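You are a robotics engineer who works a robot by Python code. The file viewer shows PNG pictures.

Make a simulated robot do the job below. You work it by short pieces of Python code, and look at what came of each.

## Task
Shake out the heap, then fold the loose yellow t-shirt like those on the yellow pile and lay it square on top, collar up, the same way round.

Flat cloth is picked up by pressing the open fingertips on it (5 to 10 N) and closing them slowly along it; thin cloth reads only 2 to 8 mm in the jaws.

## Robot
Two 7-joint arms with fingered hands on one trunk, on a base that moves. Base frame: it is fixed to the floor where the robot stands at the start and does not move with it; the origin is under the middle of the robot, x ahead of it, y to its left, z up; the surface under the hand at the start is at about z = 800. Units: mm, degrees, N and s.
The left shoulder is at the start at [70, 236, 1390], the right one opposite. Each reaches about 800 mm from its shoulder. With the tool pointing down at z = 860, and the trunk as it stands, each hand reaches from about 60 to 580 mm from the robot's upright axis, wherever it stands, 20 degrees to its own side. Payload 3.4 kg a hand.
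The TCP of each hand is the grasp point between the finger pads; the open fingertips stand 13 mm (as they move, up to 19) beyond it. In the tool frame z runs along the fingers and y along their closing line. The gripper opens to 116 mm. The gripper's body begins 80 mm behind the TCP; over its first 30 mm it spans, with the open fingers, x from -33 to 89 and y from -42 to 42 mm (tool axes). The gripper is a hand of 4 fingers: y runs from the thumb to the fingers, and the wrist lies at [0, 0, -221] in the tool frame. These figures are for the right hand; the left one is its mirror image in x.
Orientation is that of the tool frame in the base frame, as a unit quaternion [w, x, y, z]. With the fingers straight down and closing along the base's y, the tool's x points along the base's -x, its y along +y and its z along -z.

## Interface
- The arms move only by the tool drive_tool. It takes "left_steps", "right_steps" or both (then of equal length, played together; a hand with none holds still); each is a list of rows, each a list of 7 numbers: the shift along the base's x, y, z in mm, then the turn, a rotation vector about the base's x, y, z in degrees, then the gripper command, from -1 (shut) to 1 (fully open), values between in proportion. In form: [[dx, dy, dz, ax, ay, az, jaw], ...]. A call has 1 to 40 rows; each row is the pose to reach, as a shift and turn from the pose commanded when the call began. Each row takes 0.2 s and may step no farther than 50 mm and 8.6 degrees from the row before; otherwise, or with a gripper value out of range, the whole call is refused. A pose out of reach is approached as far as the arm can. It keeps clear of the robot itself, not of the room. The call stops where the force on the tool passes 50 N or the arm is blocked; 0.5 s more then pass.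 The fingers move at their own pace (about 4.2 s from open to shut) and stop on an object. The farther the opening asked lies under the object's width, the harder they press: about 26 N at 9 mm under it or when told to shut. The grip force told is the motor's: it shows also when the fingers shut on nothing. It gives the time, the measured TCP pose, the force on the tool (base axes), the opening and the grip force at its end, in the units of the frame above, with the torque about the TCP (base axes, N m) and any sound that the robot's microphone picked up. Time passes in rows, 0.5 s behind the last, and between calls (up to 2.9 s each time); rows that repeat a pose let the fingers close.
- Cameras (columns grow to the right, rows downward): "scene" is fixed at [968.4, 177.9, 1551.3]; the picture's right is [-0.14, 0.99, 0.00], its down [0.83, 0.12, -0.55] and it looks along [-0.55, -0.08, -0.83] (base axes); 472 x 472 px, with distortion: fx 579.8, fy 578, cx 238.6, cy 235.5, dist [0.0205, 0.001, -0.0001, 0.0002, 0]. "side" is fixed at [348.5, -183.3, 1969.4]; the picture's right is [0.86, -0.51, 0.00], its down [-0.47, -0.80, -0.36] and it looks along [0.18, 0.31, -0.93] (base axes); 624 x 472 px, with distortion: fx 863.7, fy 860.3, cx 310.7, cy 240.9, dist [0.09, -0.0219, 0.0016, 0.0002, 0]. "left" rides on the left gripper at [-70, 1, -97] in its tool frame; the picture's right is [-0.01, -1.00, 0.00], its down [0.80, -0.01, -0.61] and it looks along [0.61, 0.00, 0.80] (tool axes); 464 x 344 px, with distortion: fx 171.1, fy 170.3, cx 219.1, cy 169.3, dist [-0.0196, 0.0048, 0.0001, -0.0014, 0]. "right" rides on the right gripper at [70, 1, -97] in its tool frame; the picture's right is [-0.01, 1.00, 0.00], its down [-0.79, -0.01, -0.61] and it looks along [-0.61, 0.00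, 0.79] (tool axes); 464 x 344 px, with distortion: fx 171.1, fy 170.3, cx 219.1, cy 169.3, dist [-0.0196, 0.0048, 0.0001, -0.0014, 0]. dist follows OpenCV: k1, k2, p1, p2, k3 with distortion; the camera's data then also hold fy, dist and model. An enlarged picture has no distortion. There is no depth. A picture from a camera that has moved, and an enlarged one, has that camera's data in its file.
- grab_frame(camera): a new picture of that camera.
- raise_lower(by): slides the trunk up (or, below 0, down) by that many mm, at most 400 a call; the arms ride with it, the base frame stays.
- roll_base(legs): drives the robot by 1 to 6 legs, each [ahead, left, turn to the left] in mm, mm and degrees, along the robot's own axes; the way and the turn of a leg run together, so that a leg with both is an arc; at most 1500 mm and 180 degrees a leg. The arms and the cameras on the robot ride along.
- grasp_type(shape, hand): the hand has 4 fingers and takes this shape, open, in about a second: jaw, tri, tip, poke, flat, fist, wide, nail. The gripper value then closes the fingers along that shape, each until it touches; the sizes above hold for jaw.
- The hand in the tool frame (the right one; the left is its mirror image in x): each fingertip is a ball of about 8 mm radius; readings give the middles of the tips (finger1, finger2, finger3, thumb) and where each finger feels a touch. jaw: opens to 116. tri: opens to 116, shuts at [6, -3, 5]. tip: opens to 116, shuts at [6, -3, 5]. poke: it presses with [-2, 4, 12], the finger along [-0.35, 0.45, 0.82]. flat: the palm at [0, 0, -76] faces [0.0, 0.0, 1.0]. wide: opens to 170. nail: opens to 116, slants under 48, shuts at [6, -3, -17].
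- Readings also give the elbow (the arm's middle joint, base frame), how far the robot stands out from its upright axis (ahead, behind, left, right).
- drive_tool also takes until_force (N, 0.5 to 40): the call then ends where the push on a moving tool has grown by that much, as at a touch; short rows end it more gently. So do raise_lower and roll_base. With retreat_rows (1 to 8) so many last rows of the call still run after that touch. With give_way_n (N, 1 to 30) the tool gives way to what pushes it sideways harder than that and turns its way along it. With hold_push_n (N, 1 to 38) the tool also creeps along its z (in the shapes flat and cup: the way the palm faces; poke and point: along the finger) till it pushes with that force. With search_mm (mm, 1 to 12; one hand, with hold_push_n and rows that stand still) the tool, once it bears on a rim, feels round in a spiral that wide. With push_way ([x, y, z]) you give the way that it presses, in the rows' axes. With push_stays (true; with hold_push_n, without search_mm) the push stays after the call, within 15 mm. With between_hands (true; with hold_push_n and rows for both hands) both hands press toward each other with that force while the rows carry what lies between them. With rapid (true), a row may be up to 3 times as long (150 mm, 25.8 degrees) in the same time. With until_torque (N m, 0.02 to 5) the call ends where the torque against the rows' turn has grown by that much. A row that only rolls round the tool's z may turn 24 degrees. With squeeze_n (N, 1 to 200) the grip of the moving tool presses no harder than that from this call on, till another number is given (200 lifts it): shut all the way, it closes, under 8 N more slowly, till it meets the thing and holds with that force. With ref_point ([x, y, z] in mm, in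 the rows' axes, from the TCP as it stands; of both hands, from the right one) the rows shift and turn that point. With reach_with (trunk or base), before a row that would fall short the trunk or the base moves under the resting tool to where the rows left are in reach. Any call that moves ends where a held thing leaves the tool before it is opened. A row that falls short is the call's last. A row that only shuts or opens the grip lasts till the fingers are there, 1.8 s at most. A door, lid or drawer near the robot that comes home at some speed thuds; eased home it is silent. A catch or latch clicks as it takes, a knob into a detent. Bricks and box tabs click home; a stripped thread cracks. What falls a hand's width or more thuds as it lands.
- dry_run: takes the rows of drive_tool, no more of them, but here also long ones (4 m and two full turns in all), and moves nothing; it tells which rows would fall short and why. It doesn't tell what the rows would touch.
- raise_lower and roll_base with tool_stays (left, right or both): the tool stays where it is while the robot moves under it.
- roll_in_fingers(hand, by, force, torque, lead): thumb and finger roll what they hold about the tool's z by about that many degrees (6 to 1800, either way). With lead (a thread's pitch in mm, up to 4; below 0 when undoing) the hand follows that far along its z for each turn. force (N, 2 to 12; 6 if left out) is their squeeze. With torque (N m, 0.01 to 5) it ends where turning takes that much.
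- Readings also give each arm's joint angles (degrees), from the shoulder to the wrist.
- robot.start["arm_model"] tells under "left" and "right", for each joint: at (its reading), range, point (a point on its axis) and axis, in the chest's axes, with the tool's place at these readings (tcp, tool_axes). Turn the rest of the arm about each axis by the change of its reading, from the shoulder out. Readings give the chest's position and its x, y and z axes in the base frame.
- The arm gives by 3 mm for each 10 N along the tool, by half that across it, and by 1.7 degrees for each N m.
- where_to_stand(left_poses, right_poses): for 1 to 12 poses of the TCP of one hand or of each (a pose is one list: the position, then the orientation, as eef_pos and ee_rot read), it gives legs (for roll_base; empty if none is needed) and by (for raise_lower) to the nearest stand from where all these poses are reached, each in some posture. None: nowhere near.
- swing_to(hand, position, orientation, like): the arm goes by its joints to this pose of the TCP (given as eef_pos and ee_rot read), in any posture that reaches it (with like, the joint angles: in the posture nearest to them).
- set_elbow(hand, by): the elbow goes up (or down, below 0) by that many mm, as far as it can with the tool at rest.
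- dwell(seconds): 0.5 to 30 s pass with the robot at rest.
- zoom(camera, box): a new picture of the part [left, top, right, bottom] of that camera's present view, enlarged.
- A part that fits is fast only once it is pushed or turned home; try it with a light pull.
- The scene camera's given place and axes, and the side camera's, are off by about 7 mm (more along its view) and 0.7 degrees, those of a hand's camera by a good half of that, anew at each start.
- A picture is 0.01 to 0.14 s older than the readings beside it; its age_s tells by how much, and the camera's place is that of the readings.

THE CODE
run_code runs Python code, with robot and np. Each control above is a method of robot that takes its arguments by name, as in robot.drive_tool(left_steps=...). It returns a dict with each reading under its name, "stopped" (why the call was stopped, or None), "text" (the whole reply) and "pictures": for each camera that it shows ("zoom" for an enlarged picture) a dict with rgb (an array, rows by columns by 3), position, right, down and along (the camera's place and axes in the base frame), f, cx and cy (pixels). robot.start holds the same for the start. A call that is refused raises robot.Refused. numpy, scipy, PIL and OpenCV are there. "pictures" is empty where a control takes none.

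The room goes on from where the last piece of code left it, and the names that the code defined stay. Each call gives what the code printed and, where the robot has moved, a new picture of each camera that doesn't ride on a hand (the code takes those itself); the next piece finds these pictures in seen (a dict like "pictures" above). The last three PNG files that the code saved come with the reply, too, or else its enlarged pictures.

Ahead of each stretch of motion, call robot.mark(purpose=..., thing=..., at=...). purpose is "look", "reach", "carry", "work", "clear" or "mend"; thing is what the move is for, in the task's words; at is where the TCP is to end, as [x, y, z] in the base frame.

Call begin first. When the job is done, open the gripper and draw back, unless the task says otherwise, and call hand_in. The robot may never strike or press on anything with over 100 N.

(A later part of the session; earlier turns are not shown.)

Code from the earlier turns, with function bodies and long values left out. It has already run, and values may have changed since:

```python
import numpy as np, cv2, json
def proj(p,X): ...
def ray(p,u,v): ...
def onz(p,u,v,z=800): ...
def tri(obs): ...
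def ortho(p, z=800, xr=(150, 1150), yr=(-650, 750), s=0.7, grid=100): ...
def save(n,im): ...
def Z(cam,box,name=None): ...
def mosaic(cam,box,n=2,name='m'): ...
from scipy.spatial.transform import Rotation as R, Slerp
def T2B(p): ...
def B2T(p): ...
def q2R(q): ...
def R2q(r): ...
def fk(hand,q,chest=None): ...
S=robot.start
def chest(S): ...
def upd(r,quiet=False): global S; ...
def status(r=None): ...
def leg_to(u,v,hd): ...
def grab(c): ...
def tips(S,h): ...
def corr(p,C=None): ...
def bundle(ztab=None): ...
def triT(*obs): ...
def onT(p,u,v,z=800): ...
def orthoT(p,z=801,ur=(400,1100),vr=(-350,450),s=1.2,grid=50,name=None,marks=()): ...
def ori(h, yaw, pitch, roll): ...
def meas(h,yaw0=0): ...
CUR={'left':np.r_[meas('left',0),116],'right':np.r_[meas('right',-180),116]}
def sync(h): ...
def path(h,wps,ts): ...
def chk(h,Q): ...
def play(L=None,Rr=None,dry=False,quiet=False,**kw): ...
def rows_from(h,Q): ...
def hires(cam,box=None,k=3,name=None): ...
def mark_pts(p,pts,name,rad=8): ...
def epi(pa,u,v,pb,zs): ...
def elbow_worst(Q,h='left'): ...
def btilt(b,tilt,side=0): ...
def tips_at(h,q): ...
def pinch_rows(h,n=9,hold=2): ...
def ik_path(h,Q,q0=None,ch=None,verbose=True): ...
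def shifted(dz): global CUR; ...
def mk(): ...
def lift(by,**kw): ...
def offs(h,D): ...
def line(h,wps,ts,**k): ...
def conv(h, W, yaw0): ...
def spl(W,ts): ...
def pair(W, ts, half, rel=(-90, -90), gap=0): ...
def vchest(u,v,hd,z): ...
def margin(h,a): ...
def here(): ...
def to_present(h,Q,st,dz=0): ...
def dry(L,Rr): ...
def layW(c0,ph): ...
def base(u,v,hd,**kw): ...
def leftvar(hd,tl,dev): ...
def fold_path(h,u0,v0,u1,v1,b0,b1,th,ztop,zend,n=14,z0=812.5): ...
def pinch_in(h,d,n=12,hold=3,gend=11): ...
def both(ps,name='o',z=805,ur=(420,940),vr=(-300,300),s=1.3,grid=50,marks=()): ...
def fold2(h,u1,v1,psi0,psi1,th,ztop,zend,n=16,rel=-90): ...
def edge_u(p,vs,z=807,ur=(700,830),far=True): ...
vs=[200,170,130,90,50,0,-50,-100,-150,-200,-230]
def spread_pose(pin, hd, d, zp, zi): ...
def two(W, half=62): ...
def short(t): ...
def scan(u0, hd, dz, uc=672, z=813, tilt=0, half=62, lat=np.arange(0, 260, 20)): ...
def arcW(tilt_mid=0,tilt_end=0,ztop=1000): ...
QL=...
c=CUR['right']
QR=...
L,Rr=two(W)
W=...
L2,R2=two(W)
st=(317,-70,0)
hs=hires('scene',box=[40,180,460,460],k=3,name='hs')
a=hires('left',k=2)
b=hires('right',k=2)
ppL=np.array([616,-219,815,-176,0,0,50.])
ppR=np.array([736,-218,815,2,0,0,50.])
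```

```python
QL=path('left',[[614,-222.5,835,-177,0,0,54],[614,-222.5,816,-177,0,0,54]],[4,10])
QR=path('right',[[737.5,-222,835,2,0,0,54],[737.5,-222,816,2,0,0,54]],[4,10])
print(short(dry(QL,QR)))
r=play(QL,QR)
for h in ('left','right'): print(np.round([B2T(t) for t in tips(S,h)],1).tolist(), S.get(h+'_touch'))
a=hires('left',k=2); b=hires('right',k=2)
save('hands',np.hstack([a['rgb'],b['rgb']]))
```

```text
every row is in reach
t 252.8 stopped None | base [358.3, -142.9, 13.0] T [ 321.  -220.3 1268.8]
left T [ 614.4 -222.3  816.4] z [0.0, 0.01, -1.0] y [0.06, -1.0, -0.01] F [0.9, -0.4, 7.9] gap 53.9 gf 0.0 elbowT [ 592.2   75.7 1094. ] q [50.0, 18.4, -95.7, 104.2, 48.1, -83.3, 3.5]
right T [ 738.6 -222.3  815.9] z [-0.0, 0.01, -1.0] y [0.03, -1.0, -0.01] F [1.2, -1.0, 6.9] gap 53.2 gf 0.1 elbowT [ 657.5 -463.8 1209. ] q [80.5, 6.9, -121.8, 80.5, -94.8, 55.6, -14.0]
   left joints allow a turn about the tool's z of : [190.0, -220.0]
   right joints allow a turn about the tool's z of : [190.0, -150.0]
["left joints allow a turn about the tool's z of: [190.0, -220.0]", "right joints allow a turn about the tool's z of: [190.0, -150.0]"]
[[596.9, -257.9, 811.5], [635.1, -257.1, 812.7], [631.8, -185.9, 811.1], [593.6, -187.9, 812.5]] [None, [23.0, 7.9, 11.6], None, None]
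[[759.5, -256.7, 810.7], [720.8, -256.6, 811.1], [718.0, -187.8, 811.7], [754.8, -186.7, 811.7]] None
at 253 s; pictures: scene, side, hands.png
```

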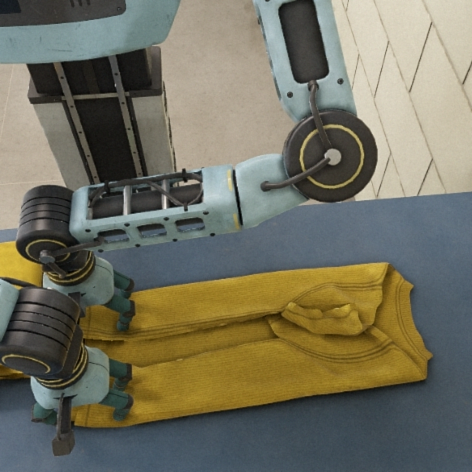

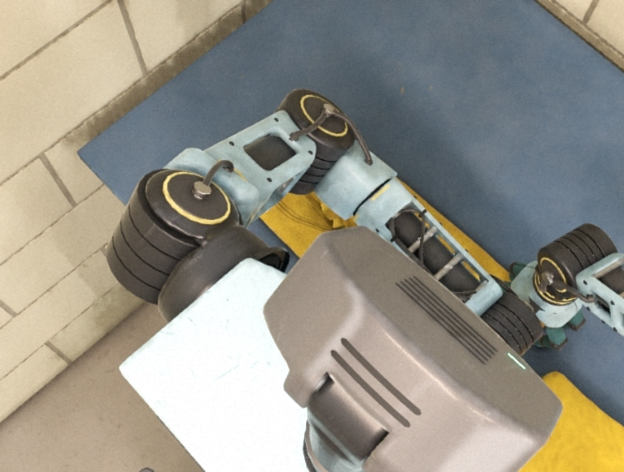

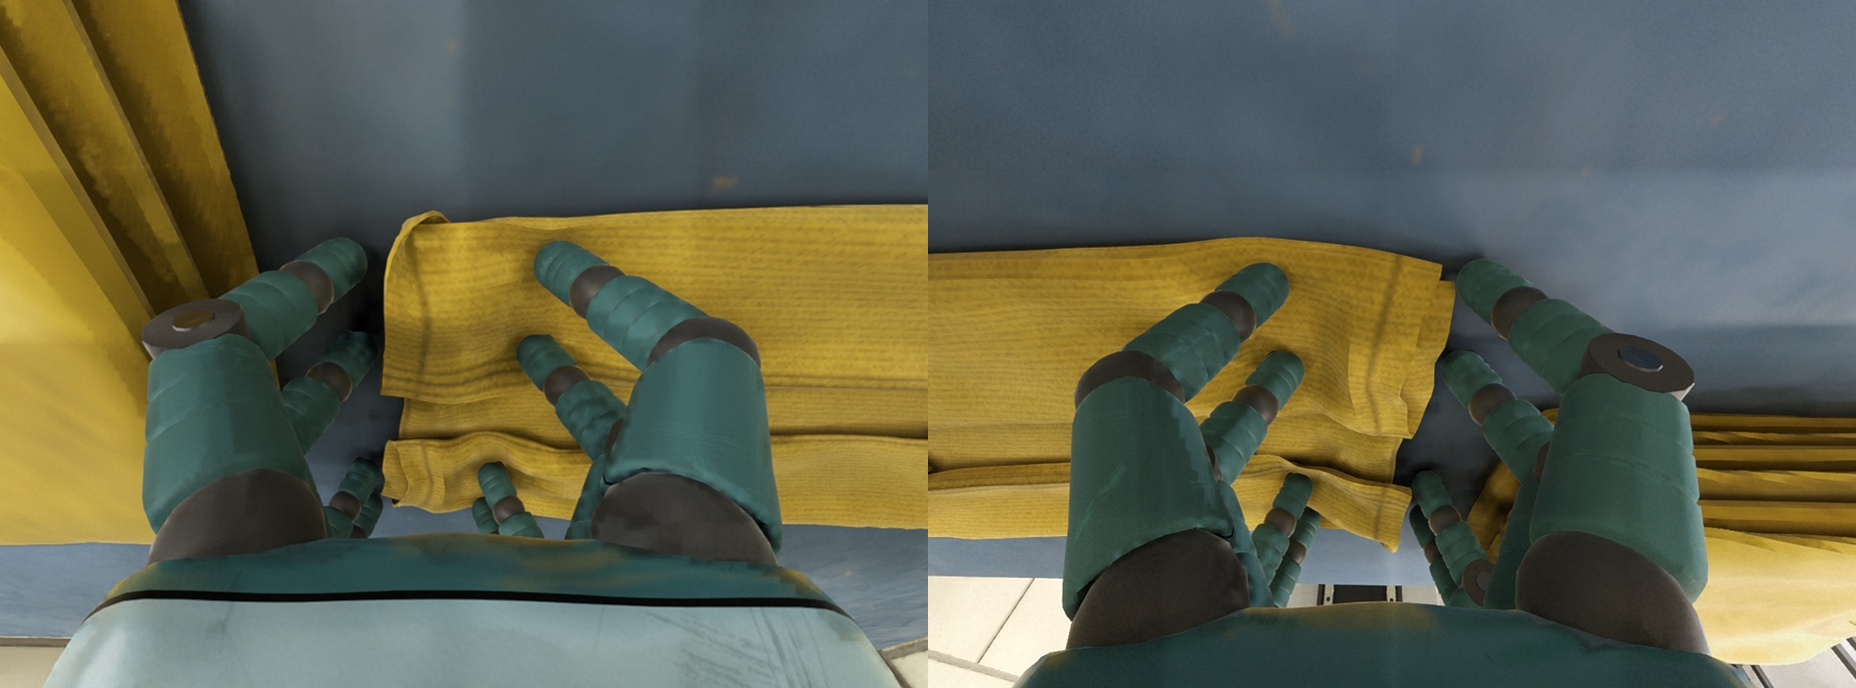

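```python
robot.mark(purpose='work',thing='yellow t-shirt, pinch the hem',at=T2B([613,-202,814]).tolist())
QL=pinch_in('left',(-0.05,1.0),gend=14); QR=pinch_in('right',(-0.04,1.0),gend=14)
r=play(QL,QR,hold_push_n=7.5)
for h in ('left','right'): print(np.round([B2T(t) for t in tips(S,h)],1).tolist(), S.get(h+'_touch'))
hs=hires('scene',box=[40,180,460,460],k=3,name='hs')
a=hires('left',k=2); b=hires('right',k=2)
save('hands',np.hstack([a['rgb'],b['rgb']]))
orthoT(hs,803,(500,820),(-290,270),2.0,50,name='o');
```

```text
t 256.3 stopped None | base [358.3, -142.9, 13.0] T [ 320.4 -220.8 1268.8]
left T [ 613.4 -203.5  814.9] z [0.0, -0.0, -1.0] y [0.06, -1.0, 0.0] F [1.6, -2.3, 8.7] gap 14.1 gf 26.0 elbowT [ 587.5   95.3 1097. ] q [49.8, 22.7, -95.9, 107.3, 47.5, -82.1, 2.8]
right T [ 738.2 -202.7  813.9] z [-0.01, 0.0, -1.0] y [0.04, -1.0, -0.0] F [0.3, -2.8, 7.9] gap 14.8 gf 26.2 elbowT [ 655.7 -444.9 1202. ] q [79.1, 2.9, -120.9, 76.2, -93.9, 56.9, -14.4]
   left_mean force : [1.36, -2.16, 8.03]
   right_mean force : [0.49, -2.31, 7.73]
   left joints allow a turn about the tool's z of : [200.0, -220.0]
   right joints allow a turn about the tool's z of : [190.0, -150.0]
['left_mean force: [1.36, -2.16, 8.03]', 'right_mean force: [0.49, -2.31, 7.73]', "left joints allow a turn about the tool's z of: [200.0, -220.0]", "right joints allow a turn about the tool's z of: [190.0, -150.0]"]
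[[594.5, -212.6, 813.7], [633.0, -211.0, 812.9], [632.3, -194.0, 813.1], [595.6, -194.1, 812.9]] [None, [23.0, 7.9, 11.6], None, None]
[[757.7, -209.3, 813.1], [719.5, -213.1, 812.0], [720.1, -195.3, 811.6], [757.3, -192.3, 811.8]] None
at 256 s; pictures: scene, side, hs.png, hands.png, o.png
```

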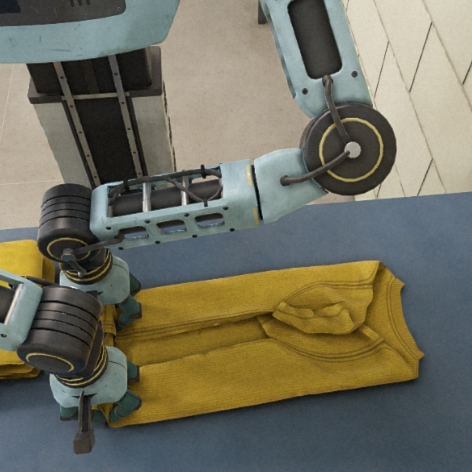

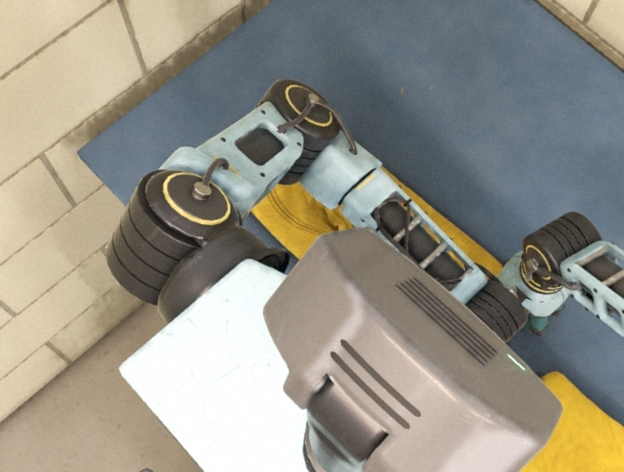

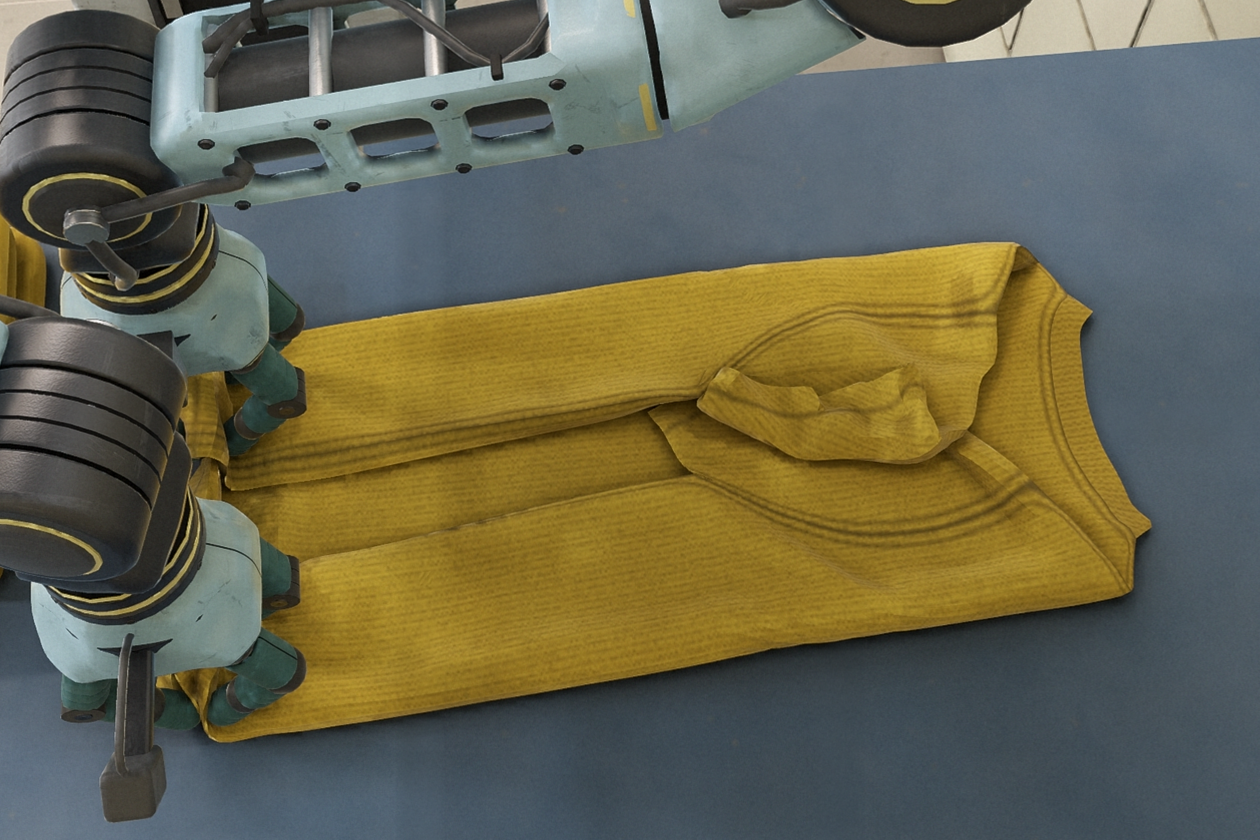

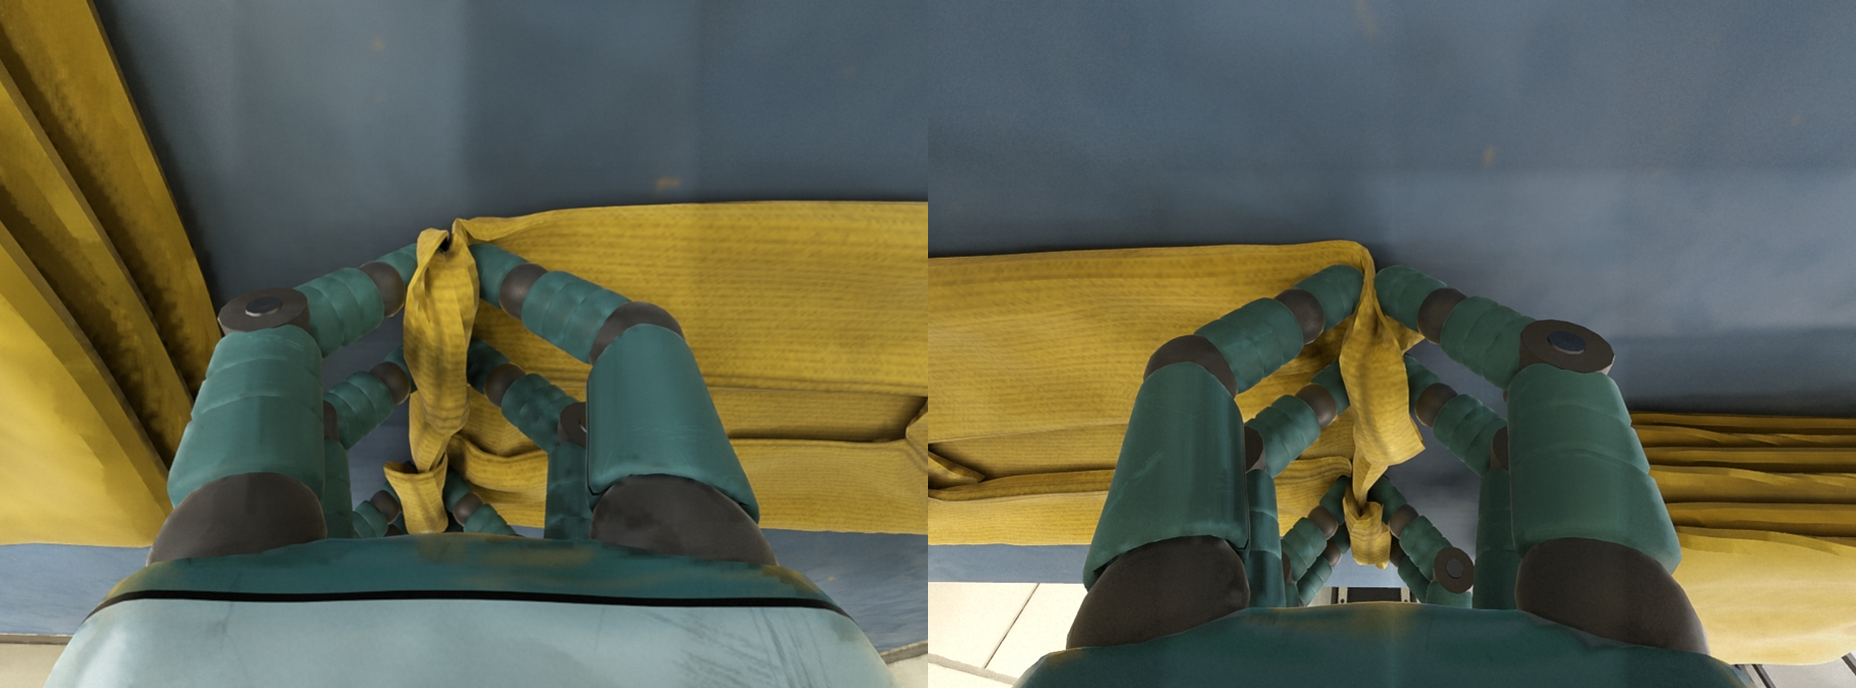

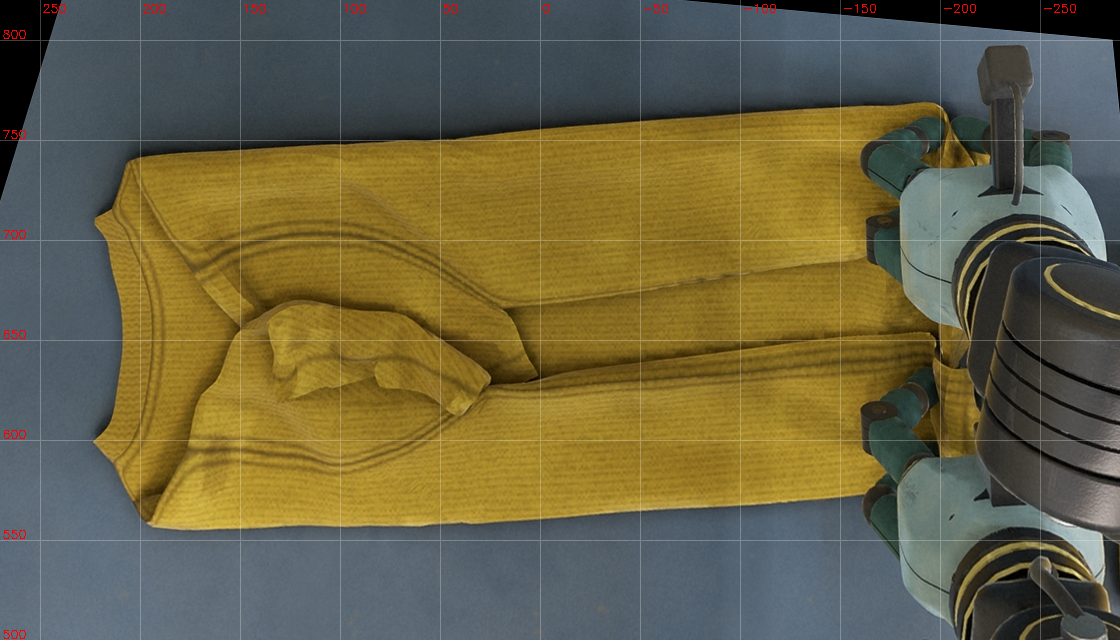

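```python
for h in CUR: CUR[h][6]=0
print(CUR)
D=spl([[0,0,0],[0.3,-5,35],[1.7,-28,120],[3,-47,182]],[5,11,17])
QL=offs('left',D); QR=offs('right',D)
print(short(dry(QL,QR)))
robot.mark(purpose='work',thing='yellow t-shirt, fold in half',at=T2B([600,25,835]).tolist())
r=play(QL,QR)
hs=hires('scene',k=2,name='hs')
a=hires('left',k=2); b=hires('right',k=2)
save('hands',np.hstack([a['rgb'],b['rgb']]))
orthoT(hs,803,(500,820),(-290,270),2.0,50,name='o');
```

```text
{'left': array([ 613.4, -203.5,  814.9, -176.8,    0.2,   -0.1,    0. ]), 'right': array([ 738.2, -202.7,  813.9,    2.1,   -0.3,    0.3,    0. ])}
every row is in reach
t 260.2 stopped None | base [358.3, -142.9, 13.0] T [ 322.4 -220.3 1269.1]
left T [ 616.5 -248.9  994.1] z [0.0, -0.0, -1.0] y [0.06, -1.0, 0.0] F [-0.2, 0.7, -0.8] gap 13.9 gf 26.2 elbowT [ 645.3   52.2 1176. ] q [69.5, 13.3, -84.7, 117.1, 72.0, -99.3, 14.4]
right T [ 741.2 -249.4  992.3] z [-0.01, 0.0, -1.0] y [0.03, -1.0, -0.0] F [-0.1, 0.4, -0.2] gap 14.5 gf 25.7 elbowT [ 652.1 -527.2 1307. ] q [100.4, 20.8, -110.5, 101.7, -83.4, 71.6, -13.7]
   left joints allow a turn about the tool's z of : [190.0, -160.0]
   right joints allow a turn about the tool's z of : [190.0, -150.0]
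["left joints allow a turn about the tool's z of: [190.0, -160.0]", "right joints allow a turn about the tool's z of: [190.0, -150.0]"]
at 260 s; pictures: scene, side, hs.png, hands.png, o.png
```

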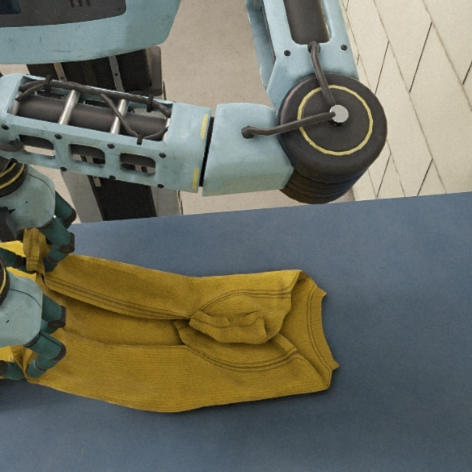

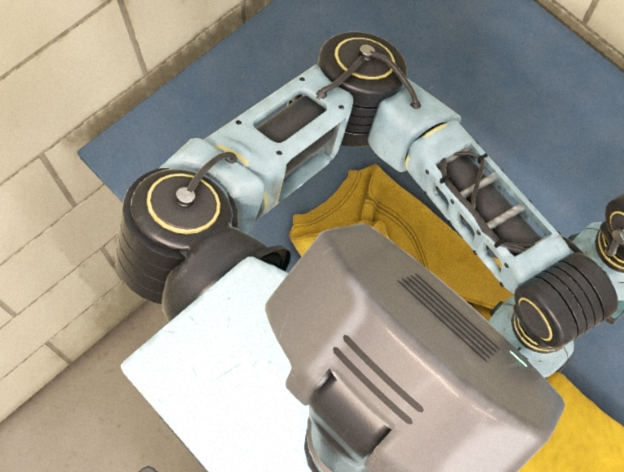

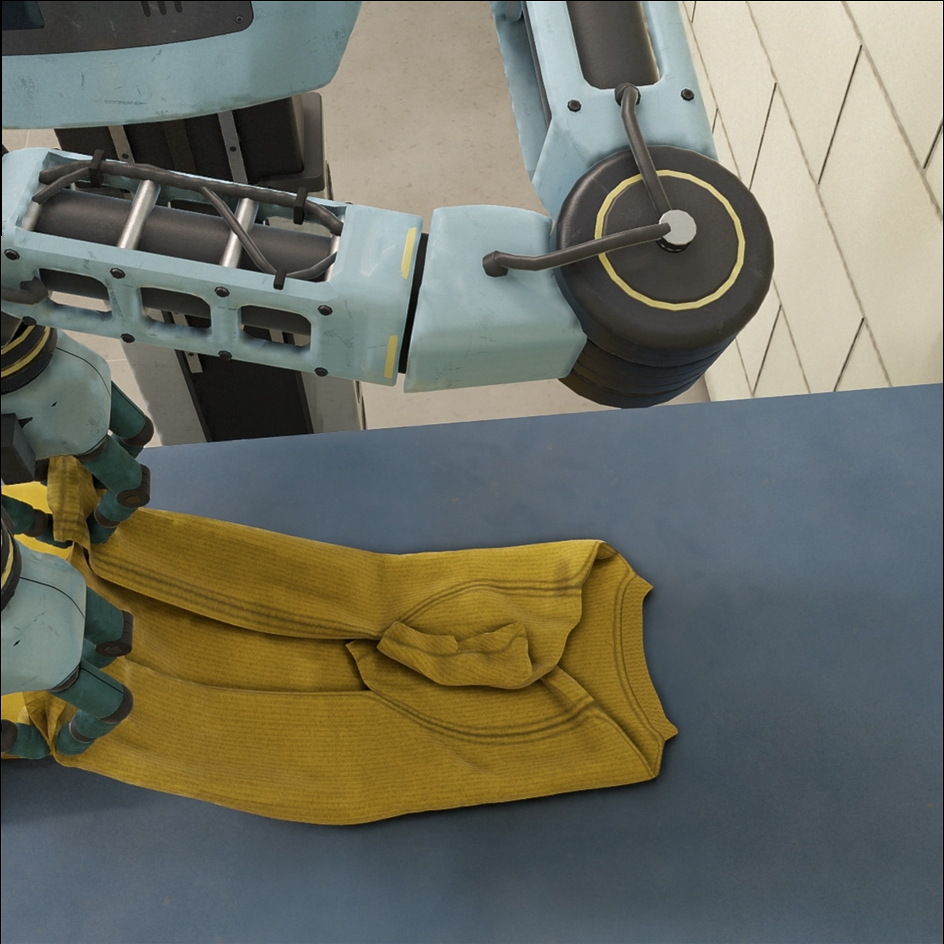

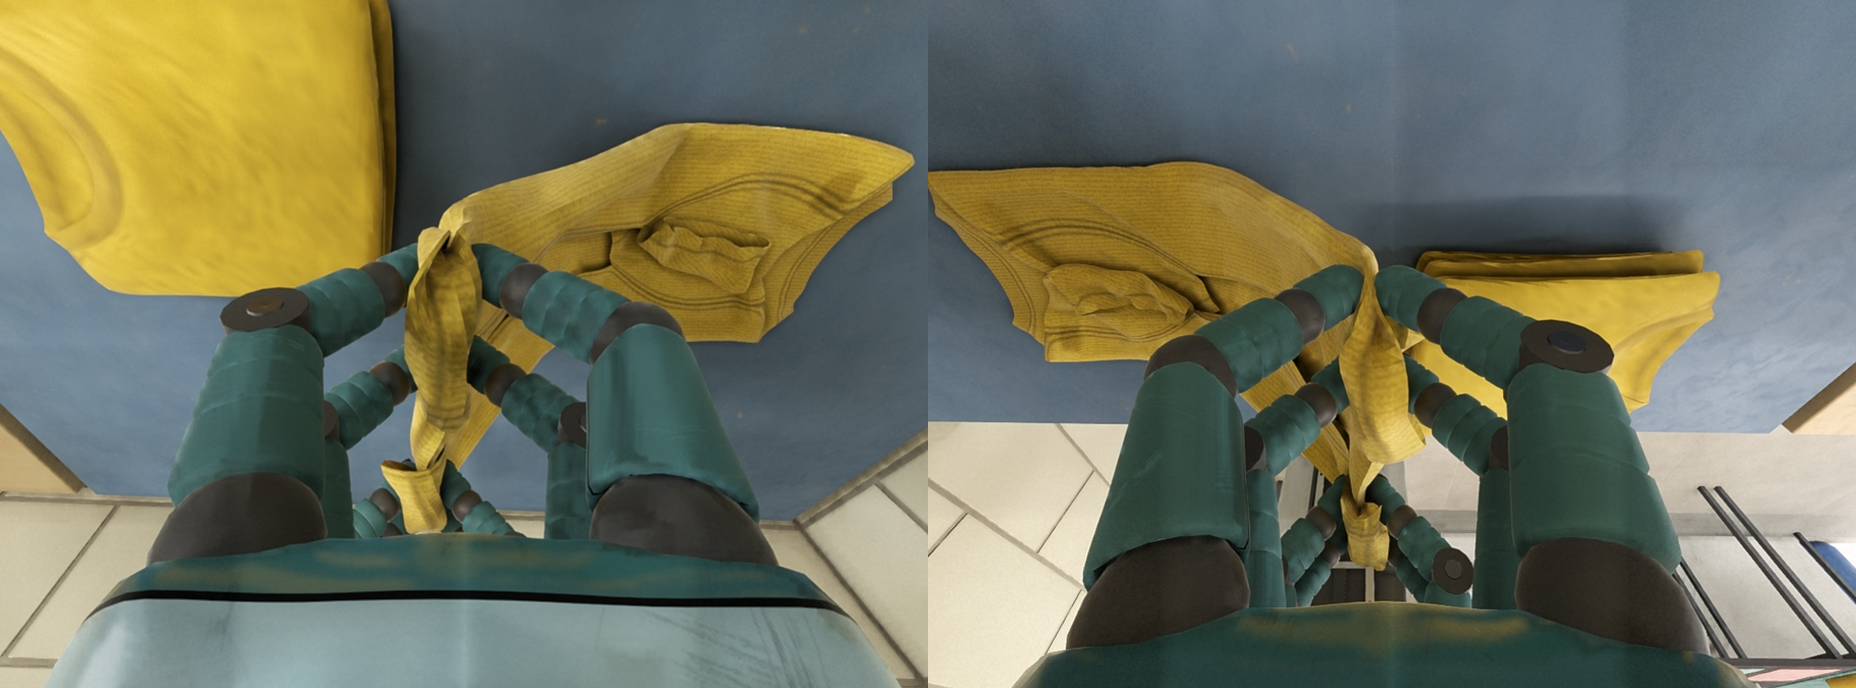

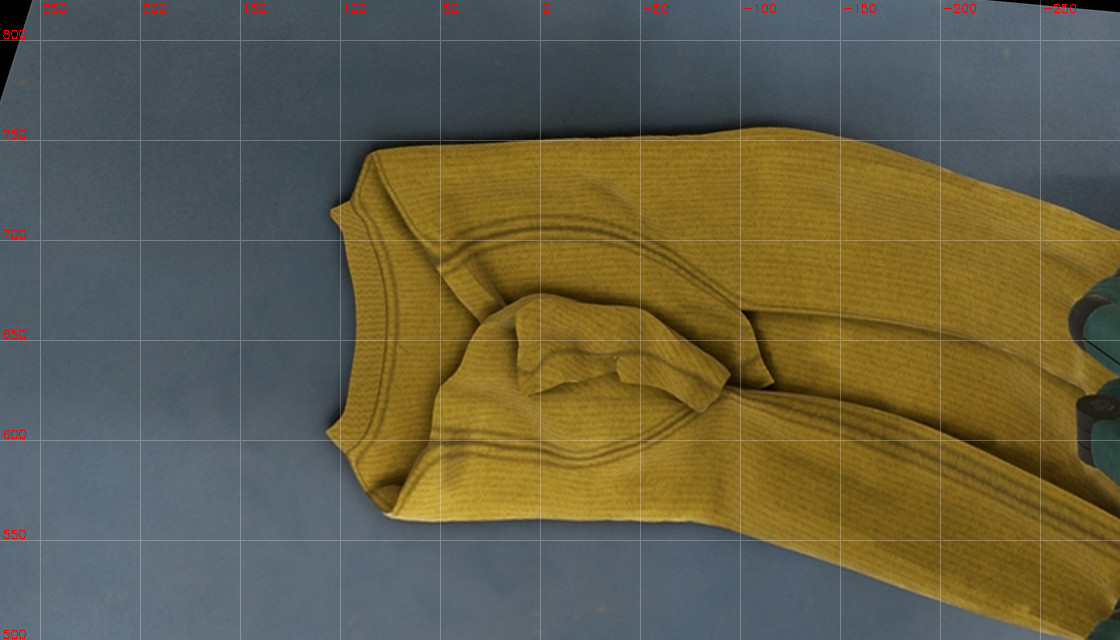

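```python
print('collar tips',onT(hs,652,586,801),onT(hs,677,735,801))
def land(v0,z0,tilt=8,vl=45,zl=834):
    W=[]
    for s in np.linspace(0,1,7)[1:]:
        a=s*np.pi/2; v=v0+(vl-v0)*np.sin(a); z=zl+(z0-zl)*np.cos(a)
        W.append([679+(654-679)*s**0.7,v,z,2,tilt*s,0,62.5])
    W+=[[653,vl+25,845,2,tilt,44,62.5],[657,0,885,2,0,44,62.5],[660,-112,870,2,0,44,62.5],[660,-112,815,2,0,44,62.5]]
    return W
for sh,dz,tilt in [(160,0,0),(160,0,10),(180,-20,10),(170,-10,10),(190,-25,15)]:
    st=(317,-220+sh,0); L,Rr=two(land(-249+sh,996+dz,tilt)); Lp,Rp=to_present('left',L,st,dz),to_present('right',Rr,st,dz)
    print(sh,dz,tilt,short(dry(Lp,Rp))); o=ik_path('left',Lp,verbose=False); print('  left elbow max v',(o[:,8].max()+sh).round())
```

```text
collar tips [602.7 107.4 801. ] [716.4 104.6 801. ]
160 0 0 every row is in reach
  left elbow max v 359.0
160 0 10 right hand would fall short: row 7 (row 7: the arm would meet the robot's body; short by 24.0 mm and 0.0 degrees; another posture of the arm reaches the last pose)
  left elbow max v 388.0
180 -20 10 every row is in reach
  left elbow max v 397.0
170 -10 10 right hand would fall short: row 7 (row 7: the arm would meet the robot's body; short by 5.0 mm and 0.0 degrees; another posture of the arm reaches the last pose)
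  left elbow max v 393.0
190 -25 15 every row is in reach
  left elbow max v 414.0
at 260 s; pictures: scene, side
```

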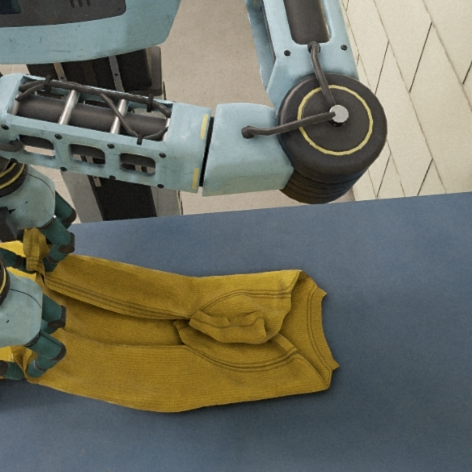

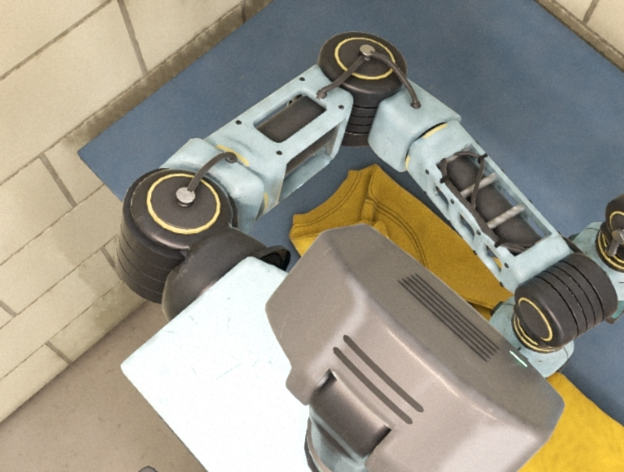

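```python
def ride(q,st):
    u1,v1,p1=here(); Rz=R.from_euler('z',st[2]-p1,degrees=True); return Rz.apply(np.array(q[:3])-[u1,v1,0])+[st[0],st[1],0]
def toT(p,st):
    return ride(p,st)
for st,dz,tilt in [((317,-130,12),0,0),((317,-130,12),0,8),((310,-130,14),-20,8),((310,-140,18),-25,8),((310,-140,18),-25,15),((300,-150,20),-30,15)]:
    cl,cr=ride(CUR['left'],st),ride(CUR['right'],st); m=(cl+cr)/2
    L,Rr=two(land(m[1],996+dz,tilt)); Lp,Rp=to_present('left',L,st,dz),to_present('right',Rr,st,dz)
    o=ik_path('left',Lp,verbose=False); E=np.array([ride(e,st) for e in o[:,7:10]])
    print(st,dz,tilt,'hands',cl.round(),cr.round(),'elbow v %.0f'%E[:,1].max(),short(dry(Lp,Rp)))
```

```text
(317, -130, 12) 0 0 hands [616. -98. 997.] [738. -71. 996.] elbow v 331 every row is in reach
(317, -130, 12) 0 8 hands [616. -98. 997.] [738. -71. 996.] elbow v 346 right hand would fall short: row 7 (row 7: the arm would meet the robot's body; short by 14.0 mm and 0.0 degrees; another posture of the arm reaches the last pose)
(310, -130, 14) -20 8 hands [608. -87. 997.] [729. -56. 996.] elbow v 345 every row is in reach
(310, -140, 18) -25 8 hands [604. -77. 997.] [723. -37. 996.] elbow v 335 every row is in reach
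(310, -140, 18) -25 15 hands [604. -77. 997.] [723. -37. 996.] elbow v 344 right hand would fall short: row 7 (row 7: the arm would meet the robot's body; short by 9.0 mm and 0.0 degrees; another posture of the arm reaches the last pose)
(300, -150, 20) -30 15 hands [592. -76. 997.] [709. -33. 996.] elbow v 331 right hand would fall short: row 7 (row 7: the arm would meet the robot's body; short by 9.0 mm and 0.0 degrees; another posture of the arm reaches the last pose)
at 260 s; pictures: scene, side
```

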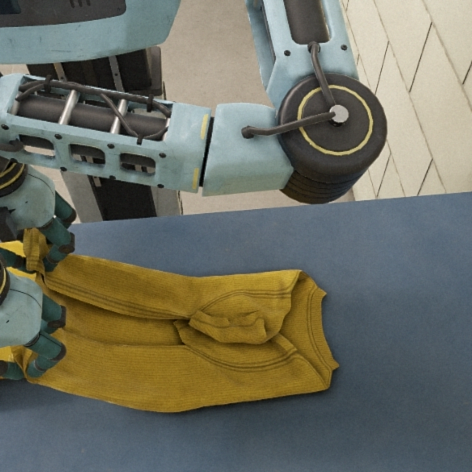

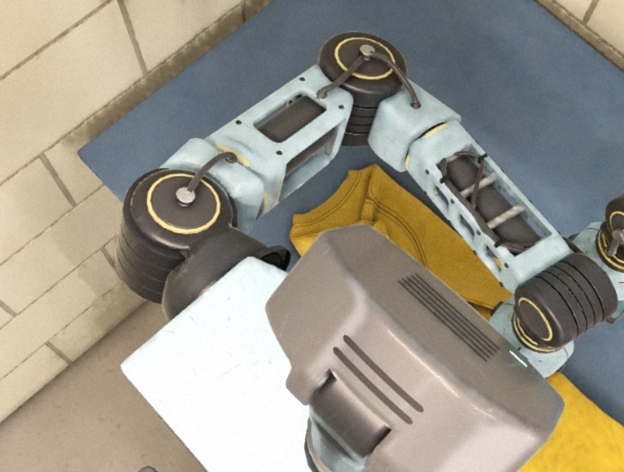

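```python
base(310,-130,12)
status()
hs=hires('scene',k=2,name='hs')
a=hires('left',k=2); b=hires('right',k=2)
save('hands',np.hstack([a['rgb'],b['rgb']]))
orthoT(hs,803,(500,820),(-290,270),2.0,50,name='o');print(CUR)
```

```text
base at [ 310.6 -128.9   12.3] None
t 262.2 stopped None | base [331.6, -55.7, 25.3] T [ 315.5 -131.6 1269.2]
left T [609.1 -97.3 994. ] z [0.0, 0.0, -1.0] y [0.26, -0.96, 0.0] F [0.2, 0.3, -0.2] gap 13.9 gf 26.3 elbowT [ 573.4  203.2 1176. ] q [69.5, 13.3, -84.7, 117.1, 72.0, -99.3, 14.3]
right T [731.  -71.6 992.5] z [-0.01, 0.0, -1.0] y [0.24, -0.97, -0.01] F [-0.1, 0.5, 0.0] gap 14.5 gf 25.9 elbowT [ 701.8 -361.1 1307. ] q [100.4, 20.7, -110.5, 101.6, -83.3, 71.6, -13.7]
   left joints allow a turn about the tool's z of : [190.0, -160.0]
   right joints allow a turn about the tool's z of : [190.0, -150.0]
   left_mean force : [1.36, -2.16, 8.03]
   right_mean force : [0.49, -2.31, 7.73]
   stopped in row 5 (left hand) : the force on the tool changed by as much as was asked; the commanded pose now lies on the row's line, as far along as the tool got
   left_touch : [None, [23.0, 7.9, 11.6], None, None]
   stopped in row 5 (right hand) : the force on the tool changed by as much as was asked; the commanded pose now lies on the row's line, as far along as the tool got
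   right hand out of reach, approached as far as the arm can : row 16 (row 16: the arm is stretched; short by 4.0 mm and 1.0 degrees)
   left hand out of reach, approached as far as the arm can : row 1
{'left': array([ 609.1,  -97.3,  994. , -164.8,    0.1,    0. ,    0. ]), 'right': array([731. , -71.6, 992.5,  14. ,  -0.3,   0.2,   0. ])}
at 262 s; pictures: scene, side, hs.png, hands.png, o.png
```

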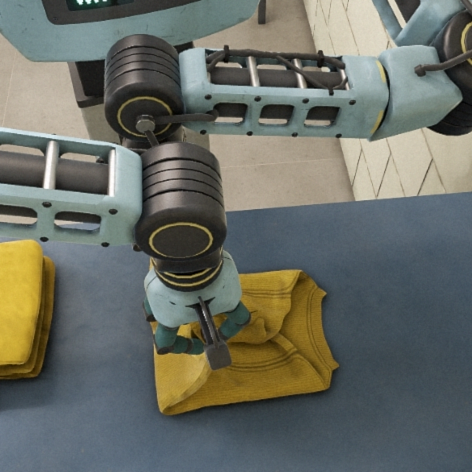

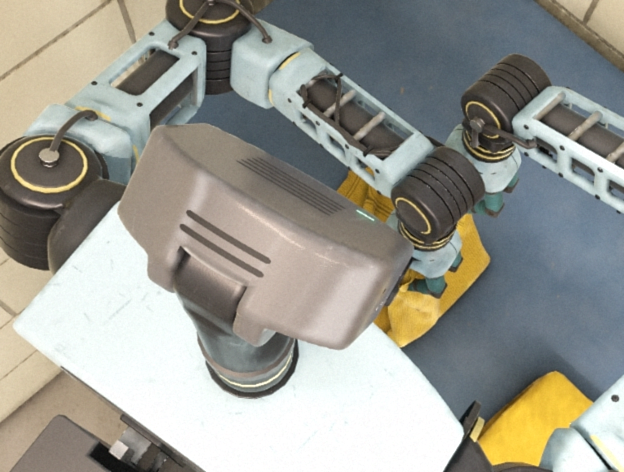

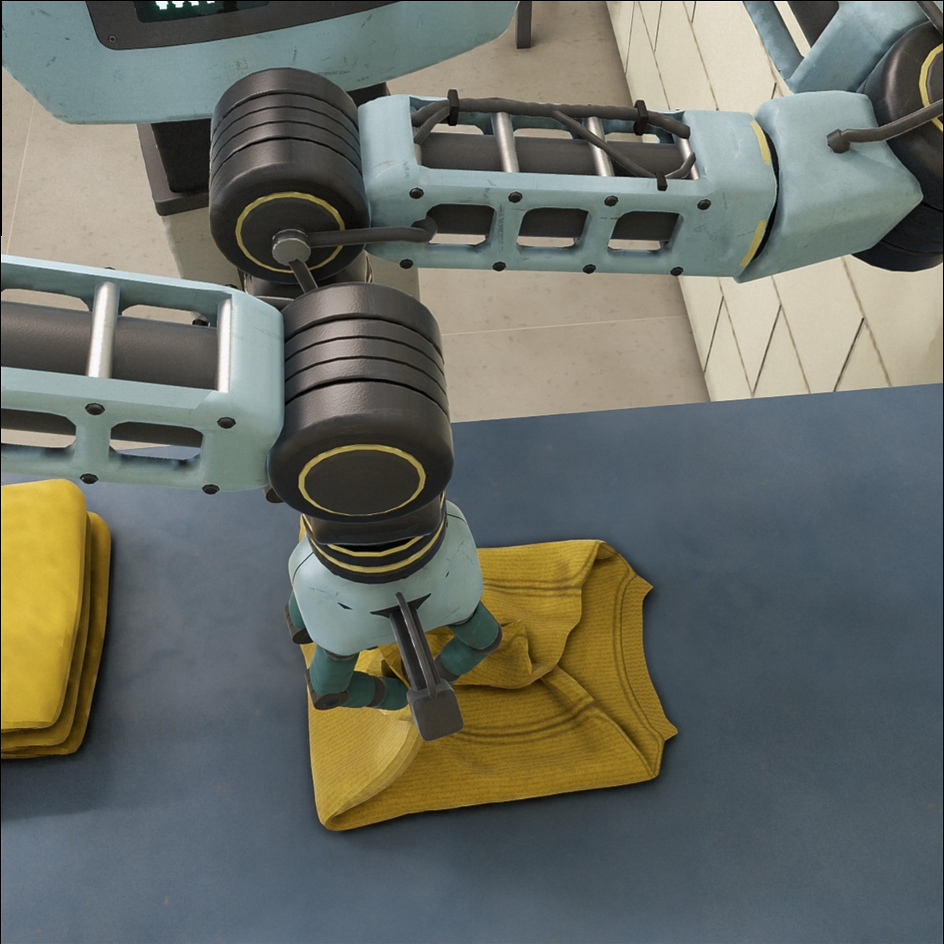

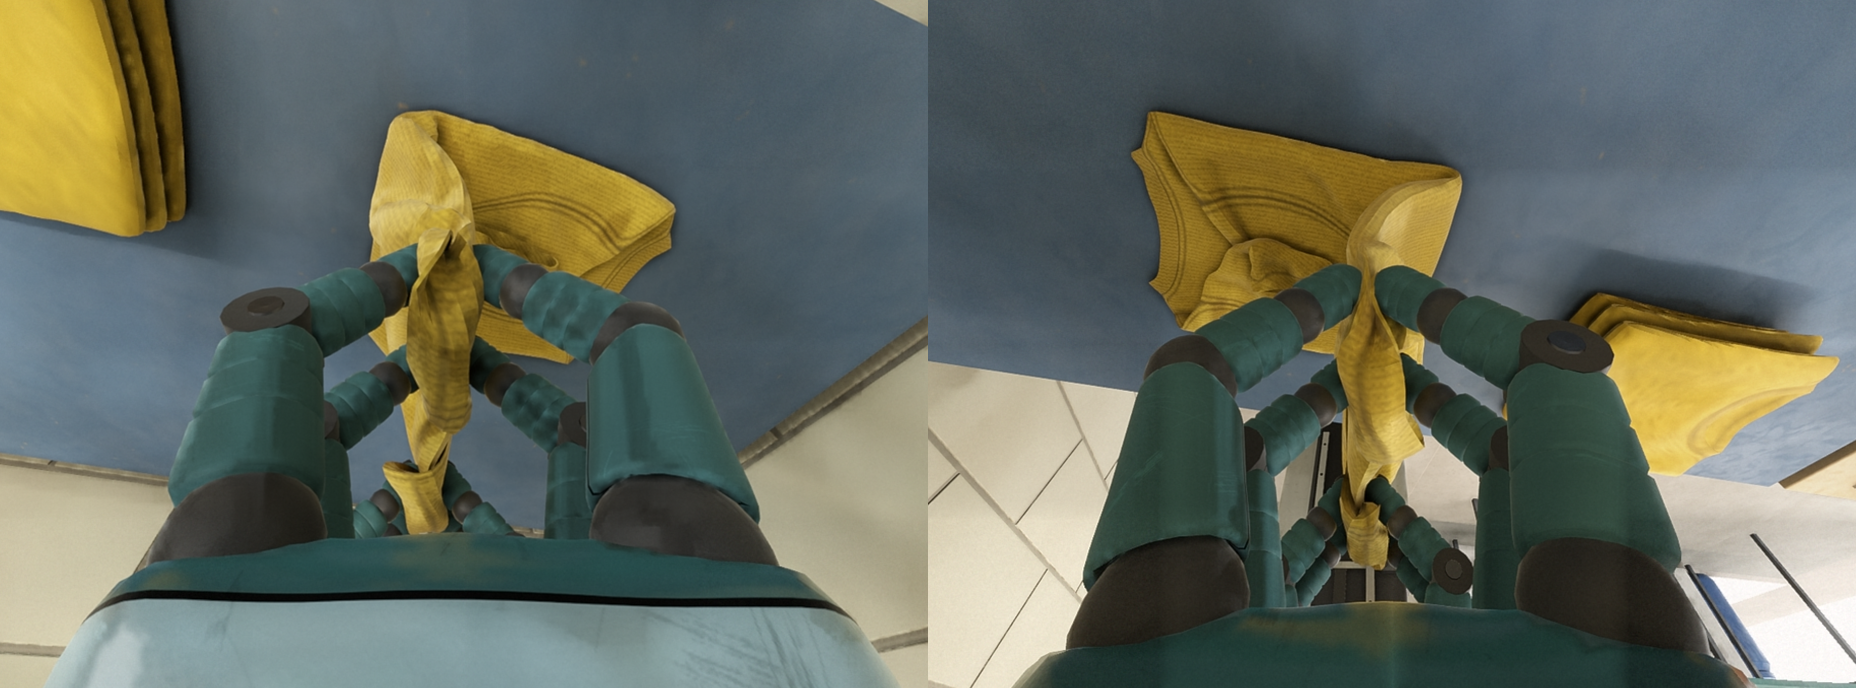

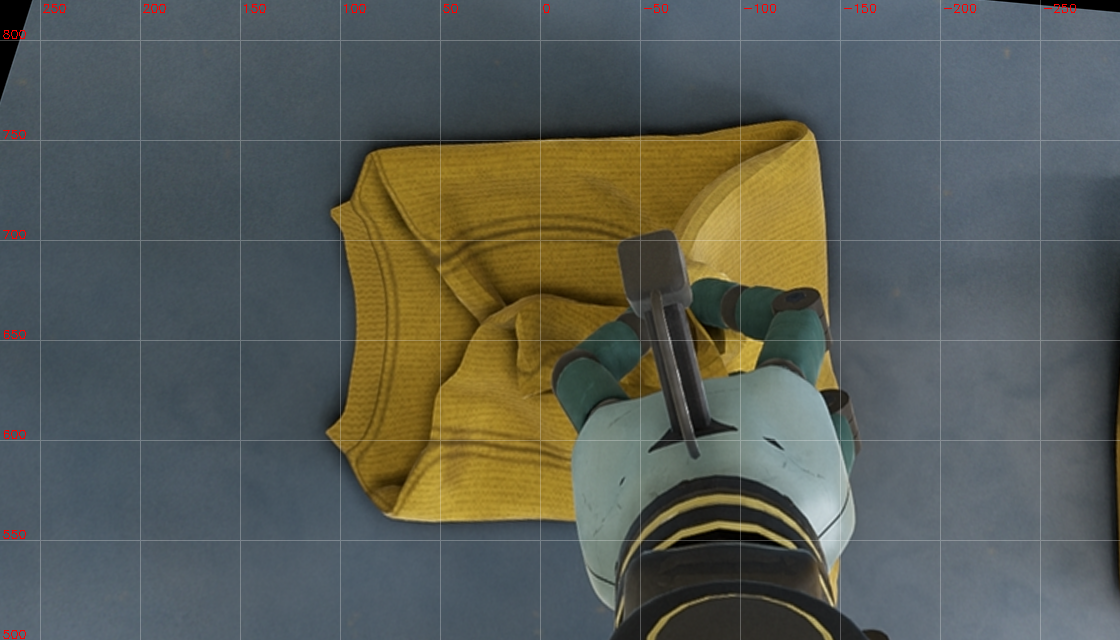

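```python
n=18; s=np.arange(1,n+1)/n; e=s*s*(3-2*s)
a0=np.arctan2(993.2-815,-84.5+125); a1=np.arctan2(832-815,45+125)
ang=a0+(a1-a0)*e; rad=np.interp(e,[0,0.5,1],[182.8,176,170.9])
k=np.clip(e*1.6,0,1); k=k*k*(3-2*k)
uc=670+(654.5-670)*k; vc=-125+rad*np.cos(ang); zc=815+rad*np.sin(ang); sk=np.radians(11.9+(3.5-11.9)*k); hw=62.3
QL=np.c_[uc-hw*np.cos(sk),vc-hw*np.sin(sk),zc+0.75,-164.8+(-178.3+164.8)*k,0*s,0*s,0*s]
QR=np.c_[uc+hw*np.cos(sk),vc+hw*np.sin(sk),zc-0.75,14+(1.5-14)*k,0*s,0*s,0*s]
print(chk('left',QL),chk('right',QR),short(dry(QL,QR))); ik_path('left',QL); print(QL[-1],QR[-1])
r=play(QL,QR)
hs=hires('scene',k=2,name='hs')
a=hires('left',k=2); b=hires('right',k=2)
save('hands',np.hstack([a['rgb'],b['rgb']]))
orthoT(hs,812,(500,820),(-290,270),2.0,50,name='o');
```

```text
(np.float64(19.5), np.float64(2.5)) (np.float64(17.8), np.float64(2.3)) every row is in reach
left end q [ 57.4  41.6 -99.6 118.2  52.7 -75.8 -17. ] elbow [ 477.7  308.5 1145.6] max elbow v 312 min elbow z 1146 err 0.5
[ 592.3   41.2  832.8 -178.3    0.     0.     0. ] [716.7  48.9 831.3   1.5   0.    0.    0. ]
t 266.9 stopped None | base [331.6, -55.7, 25.3] T [ 314.4 -129.  1269.2]
left T [592.1  42.2 832.7] z [-0.0, 0.0, -1.0] y [0.03, -1.0, -0.0] F [0.1, 0.4, 0.8] gap 13.9 gf 26.1 elbowT [ 476.7  308.7 1142. ] q [56.5, 41.2, -98.7, 118.5, 52.2, -77.1, -16.6]
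right T [716.3  50.1 831.1] z [0.0, -0.0, -1.0] y [0.03, -1.0, 0.0] F [-0.4, -0.1, 0.9] gap 14.5 gf 25.5 elbowT [ 660.1 -217.1 1194. ] q [76.3, -11.2, -117.1, 58.4, -89.6, 62.2, -6.7]
   left joints allow a turn about the tool's z of : [180.0, -250.0]
   right joints allow a turn about the tool's z of : [180.0, -160.0]
["left joints allow a turn about the tool's z of: [180.0, -250.0]", "right joints allow a turn about the tool's z of: [180.0, -160.0]"]
at 268 s; pictures: scene, side, hs.png, hands.png, o.png
```

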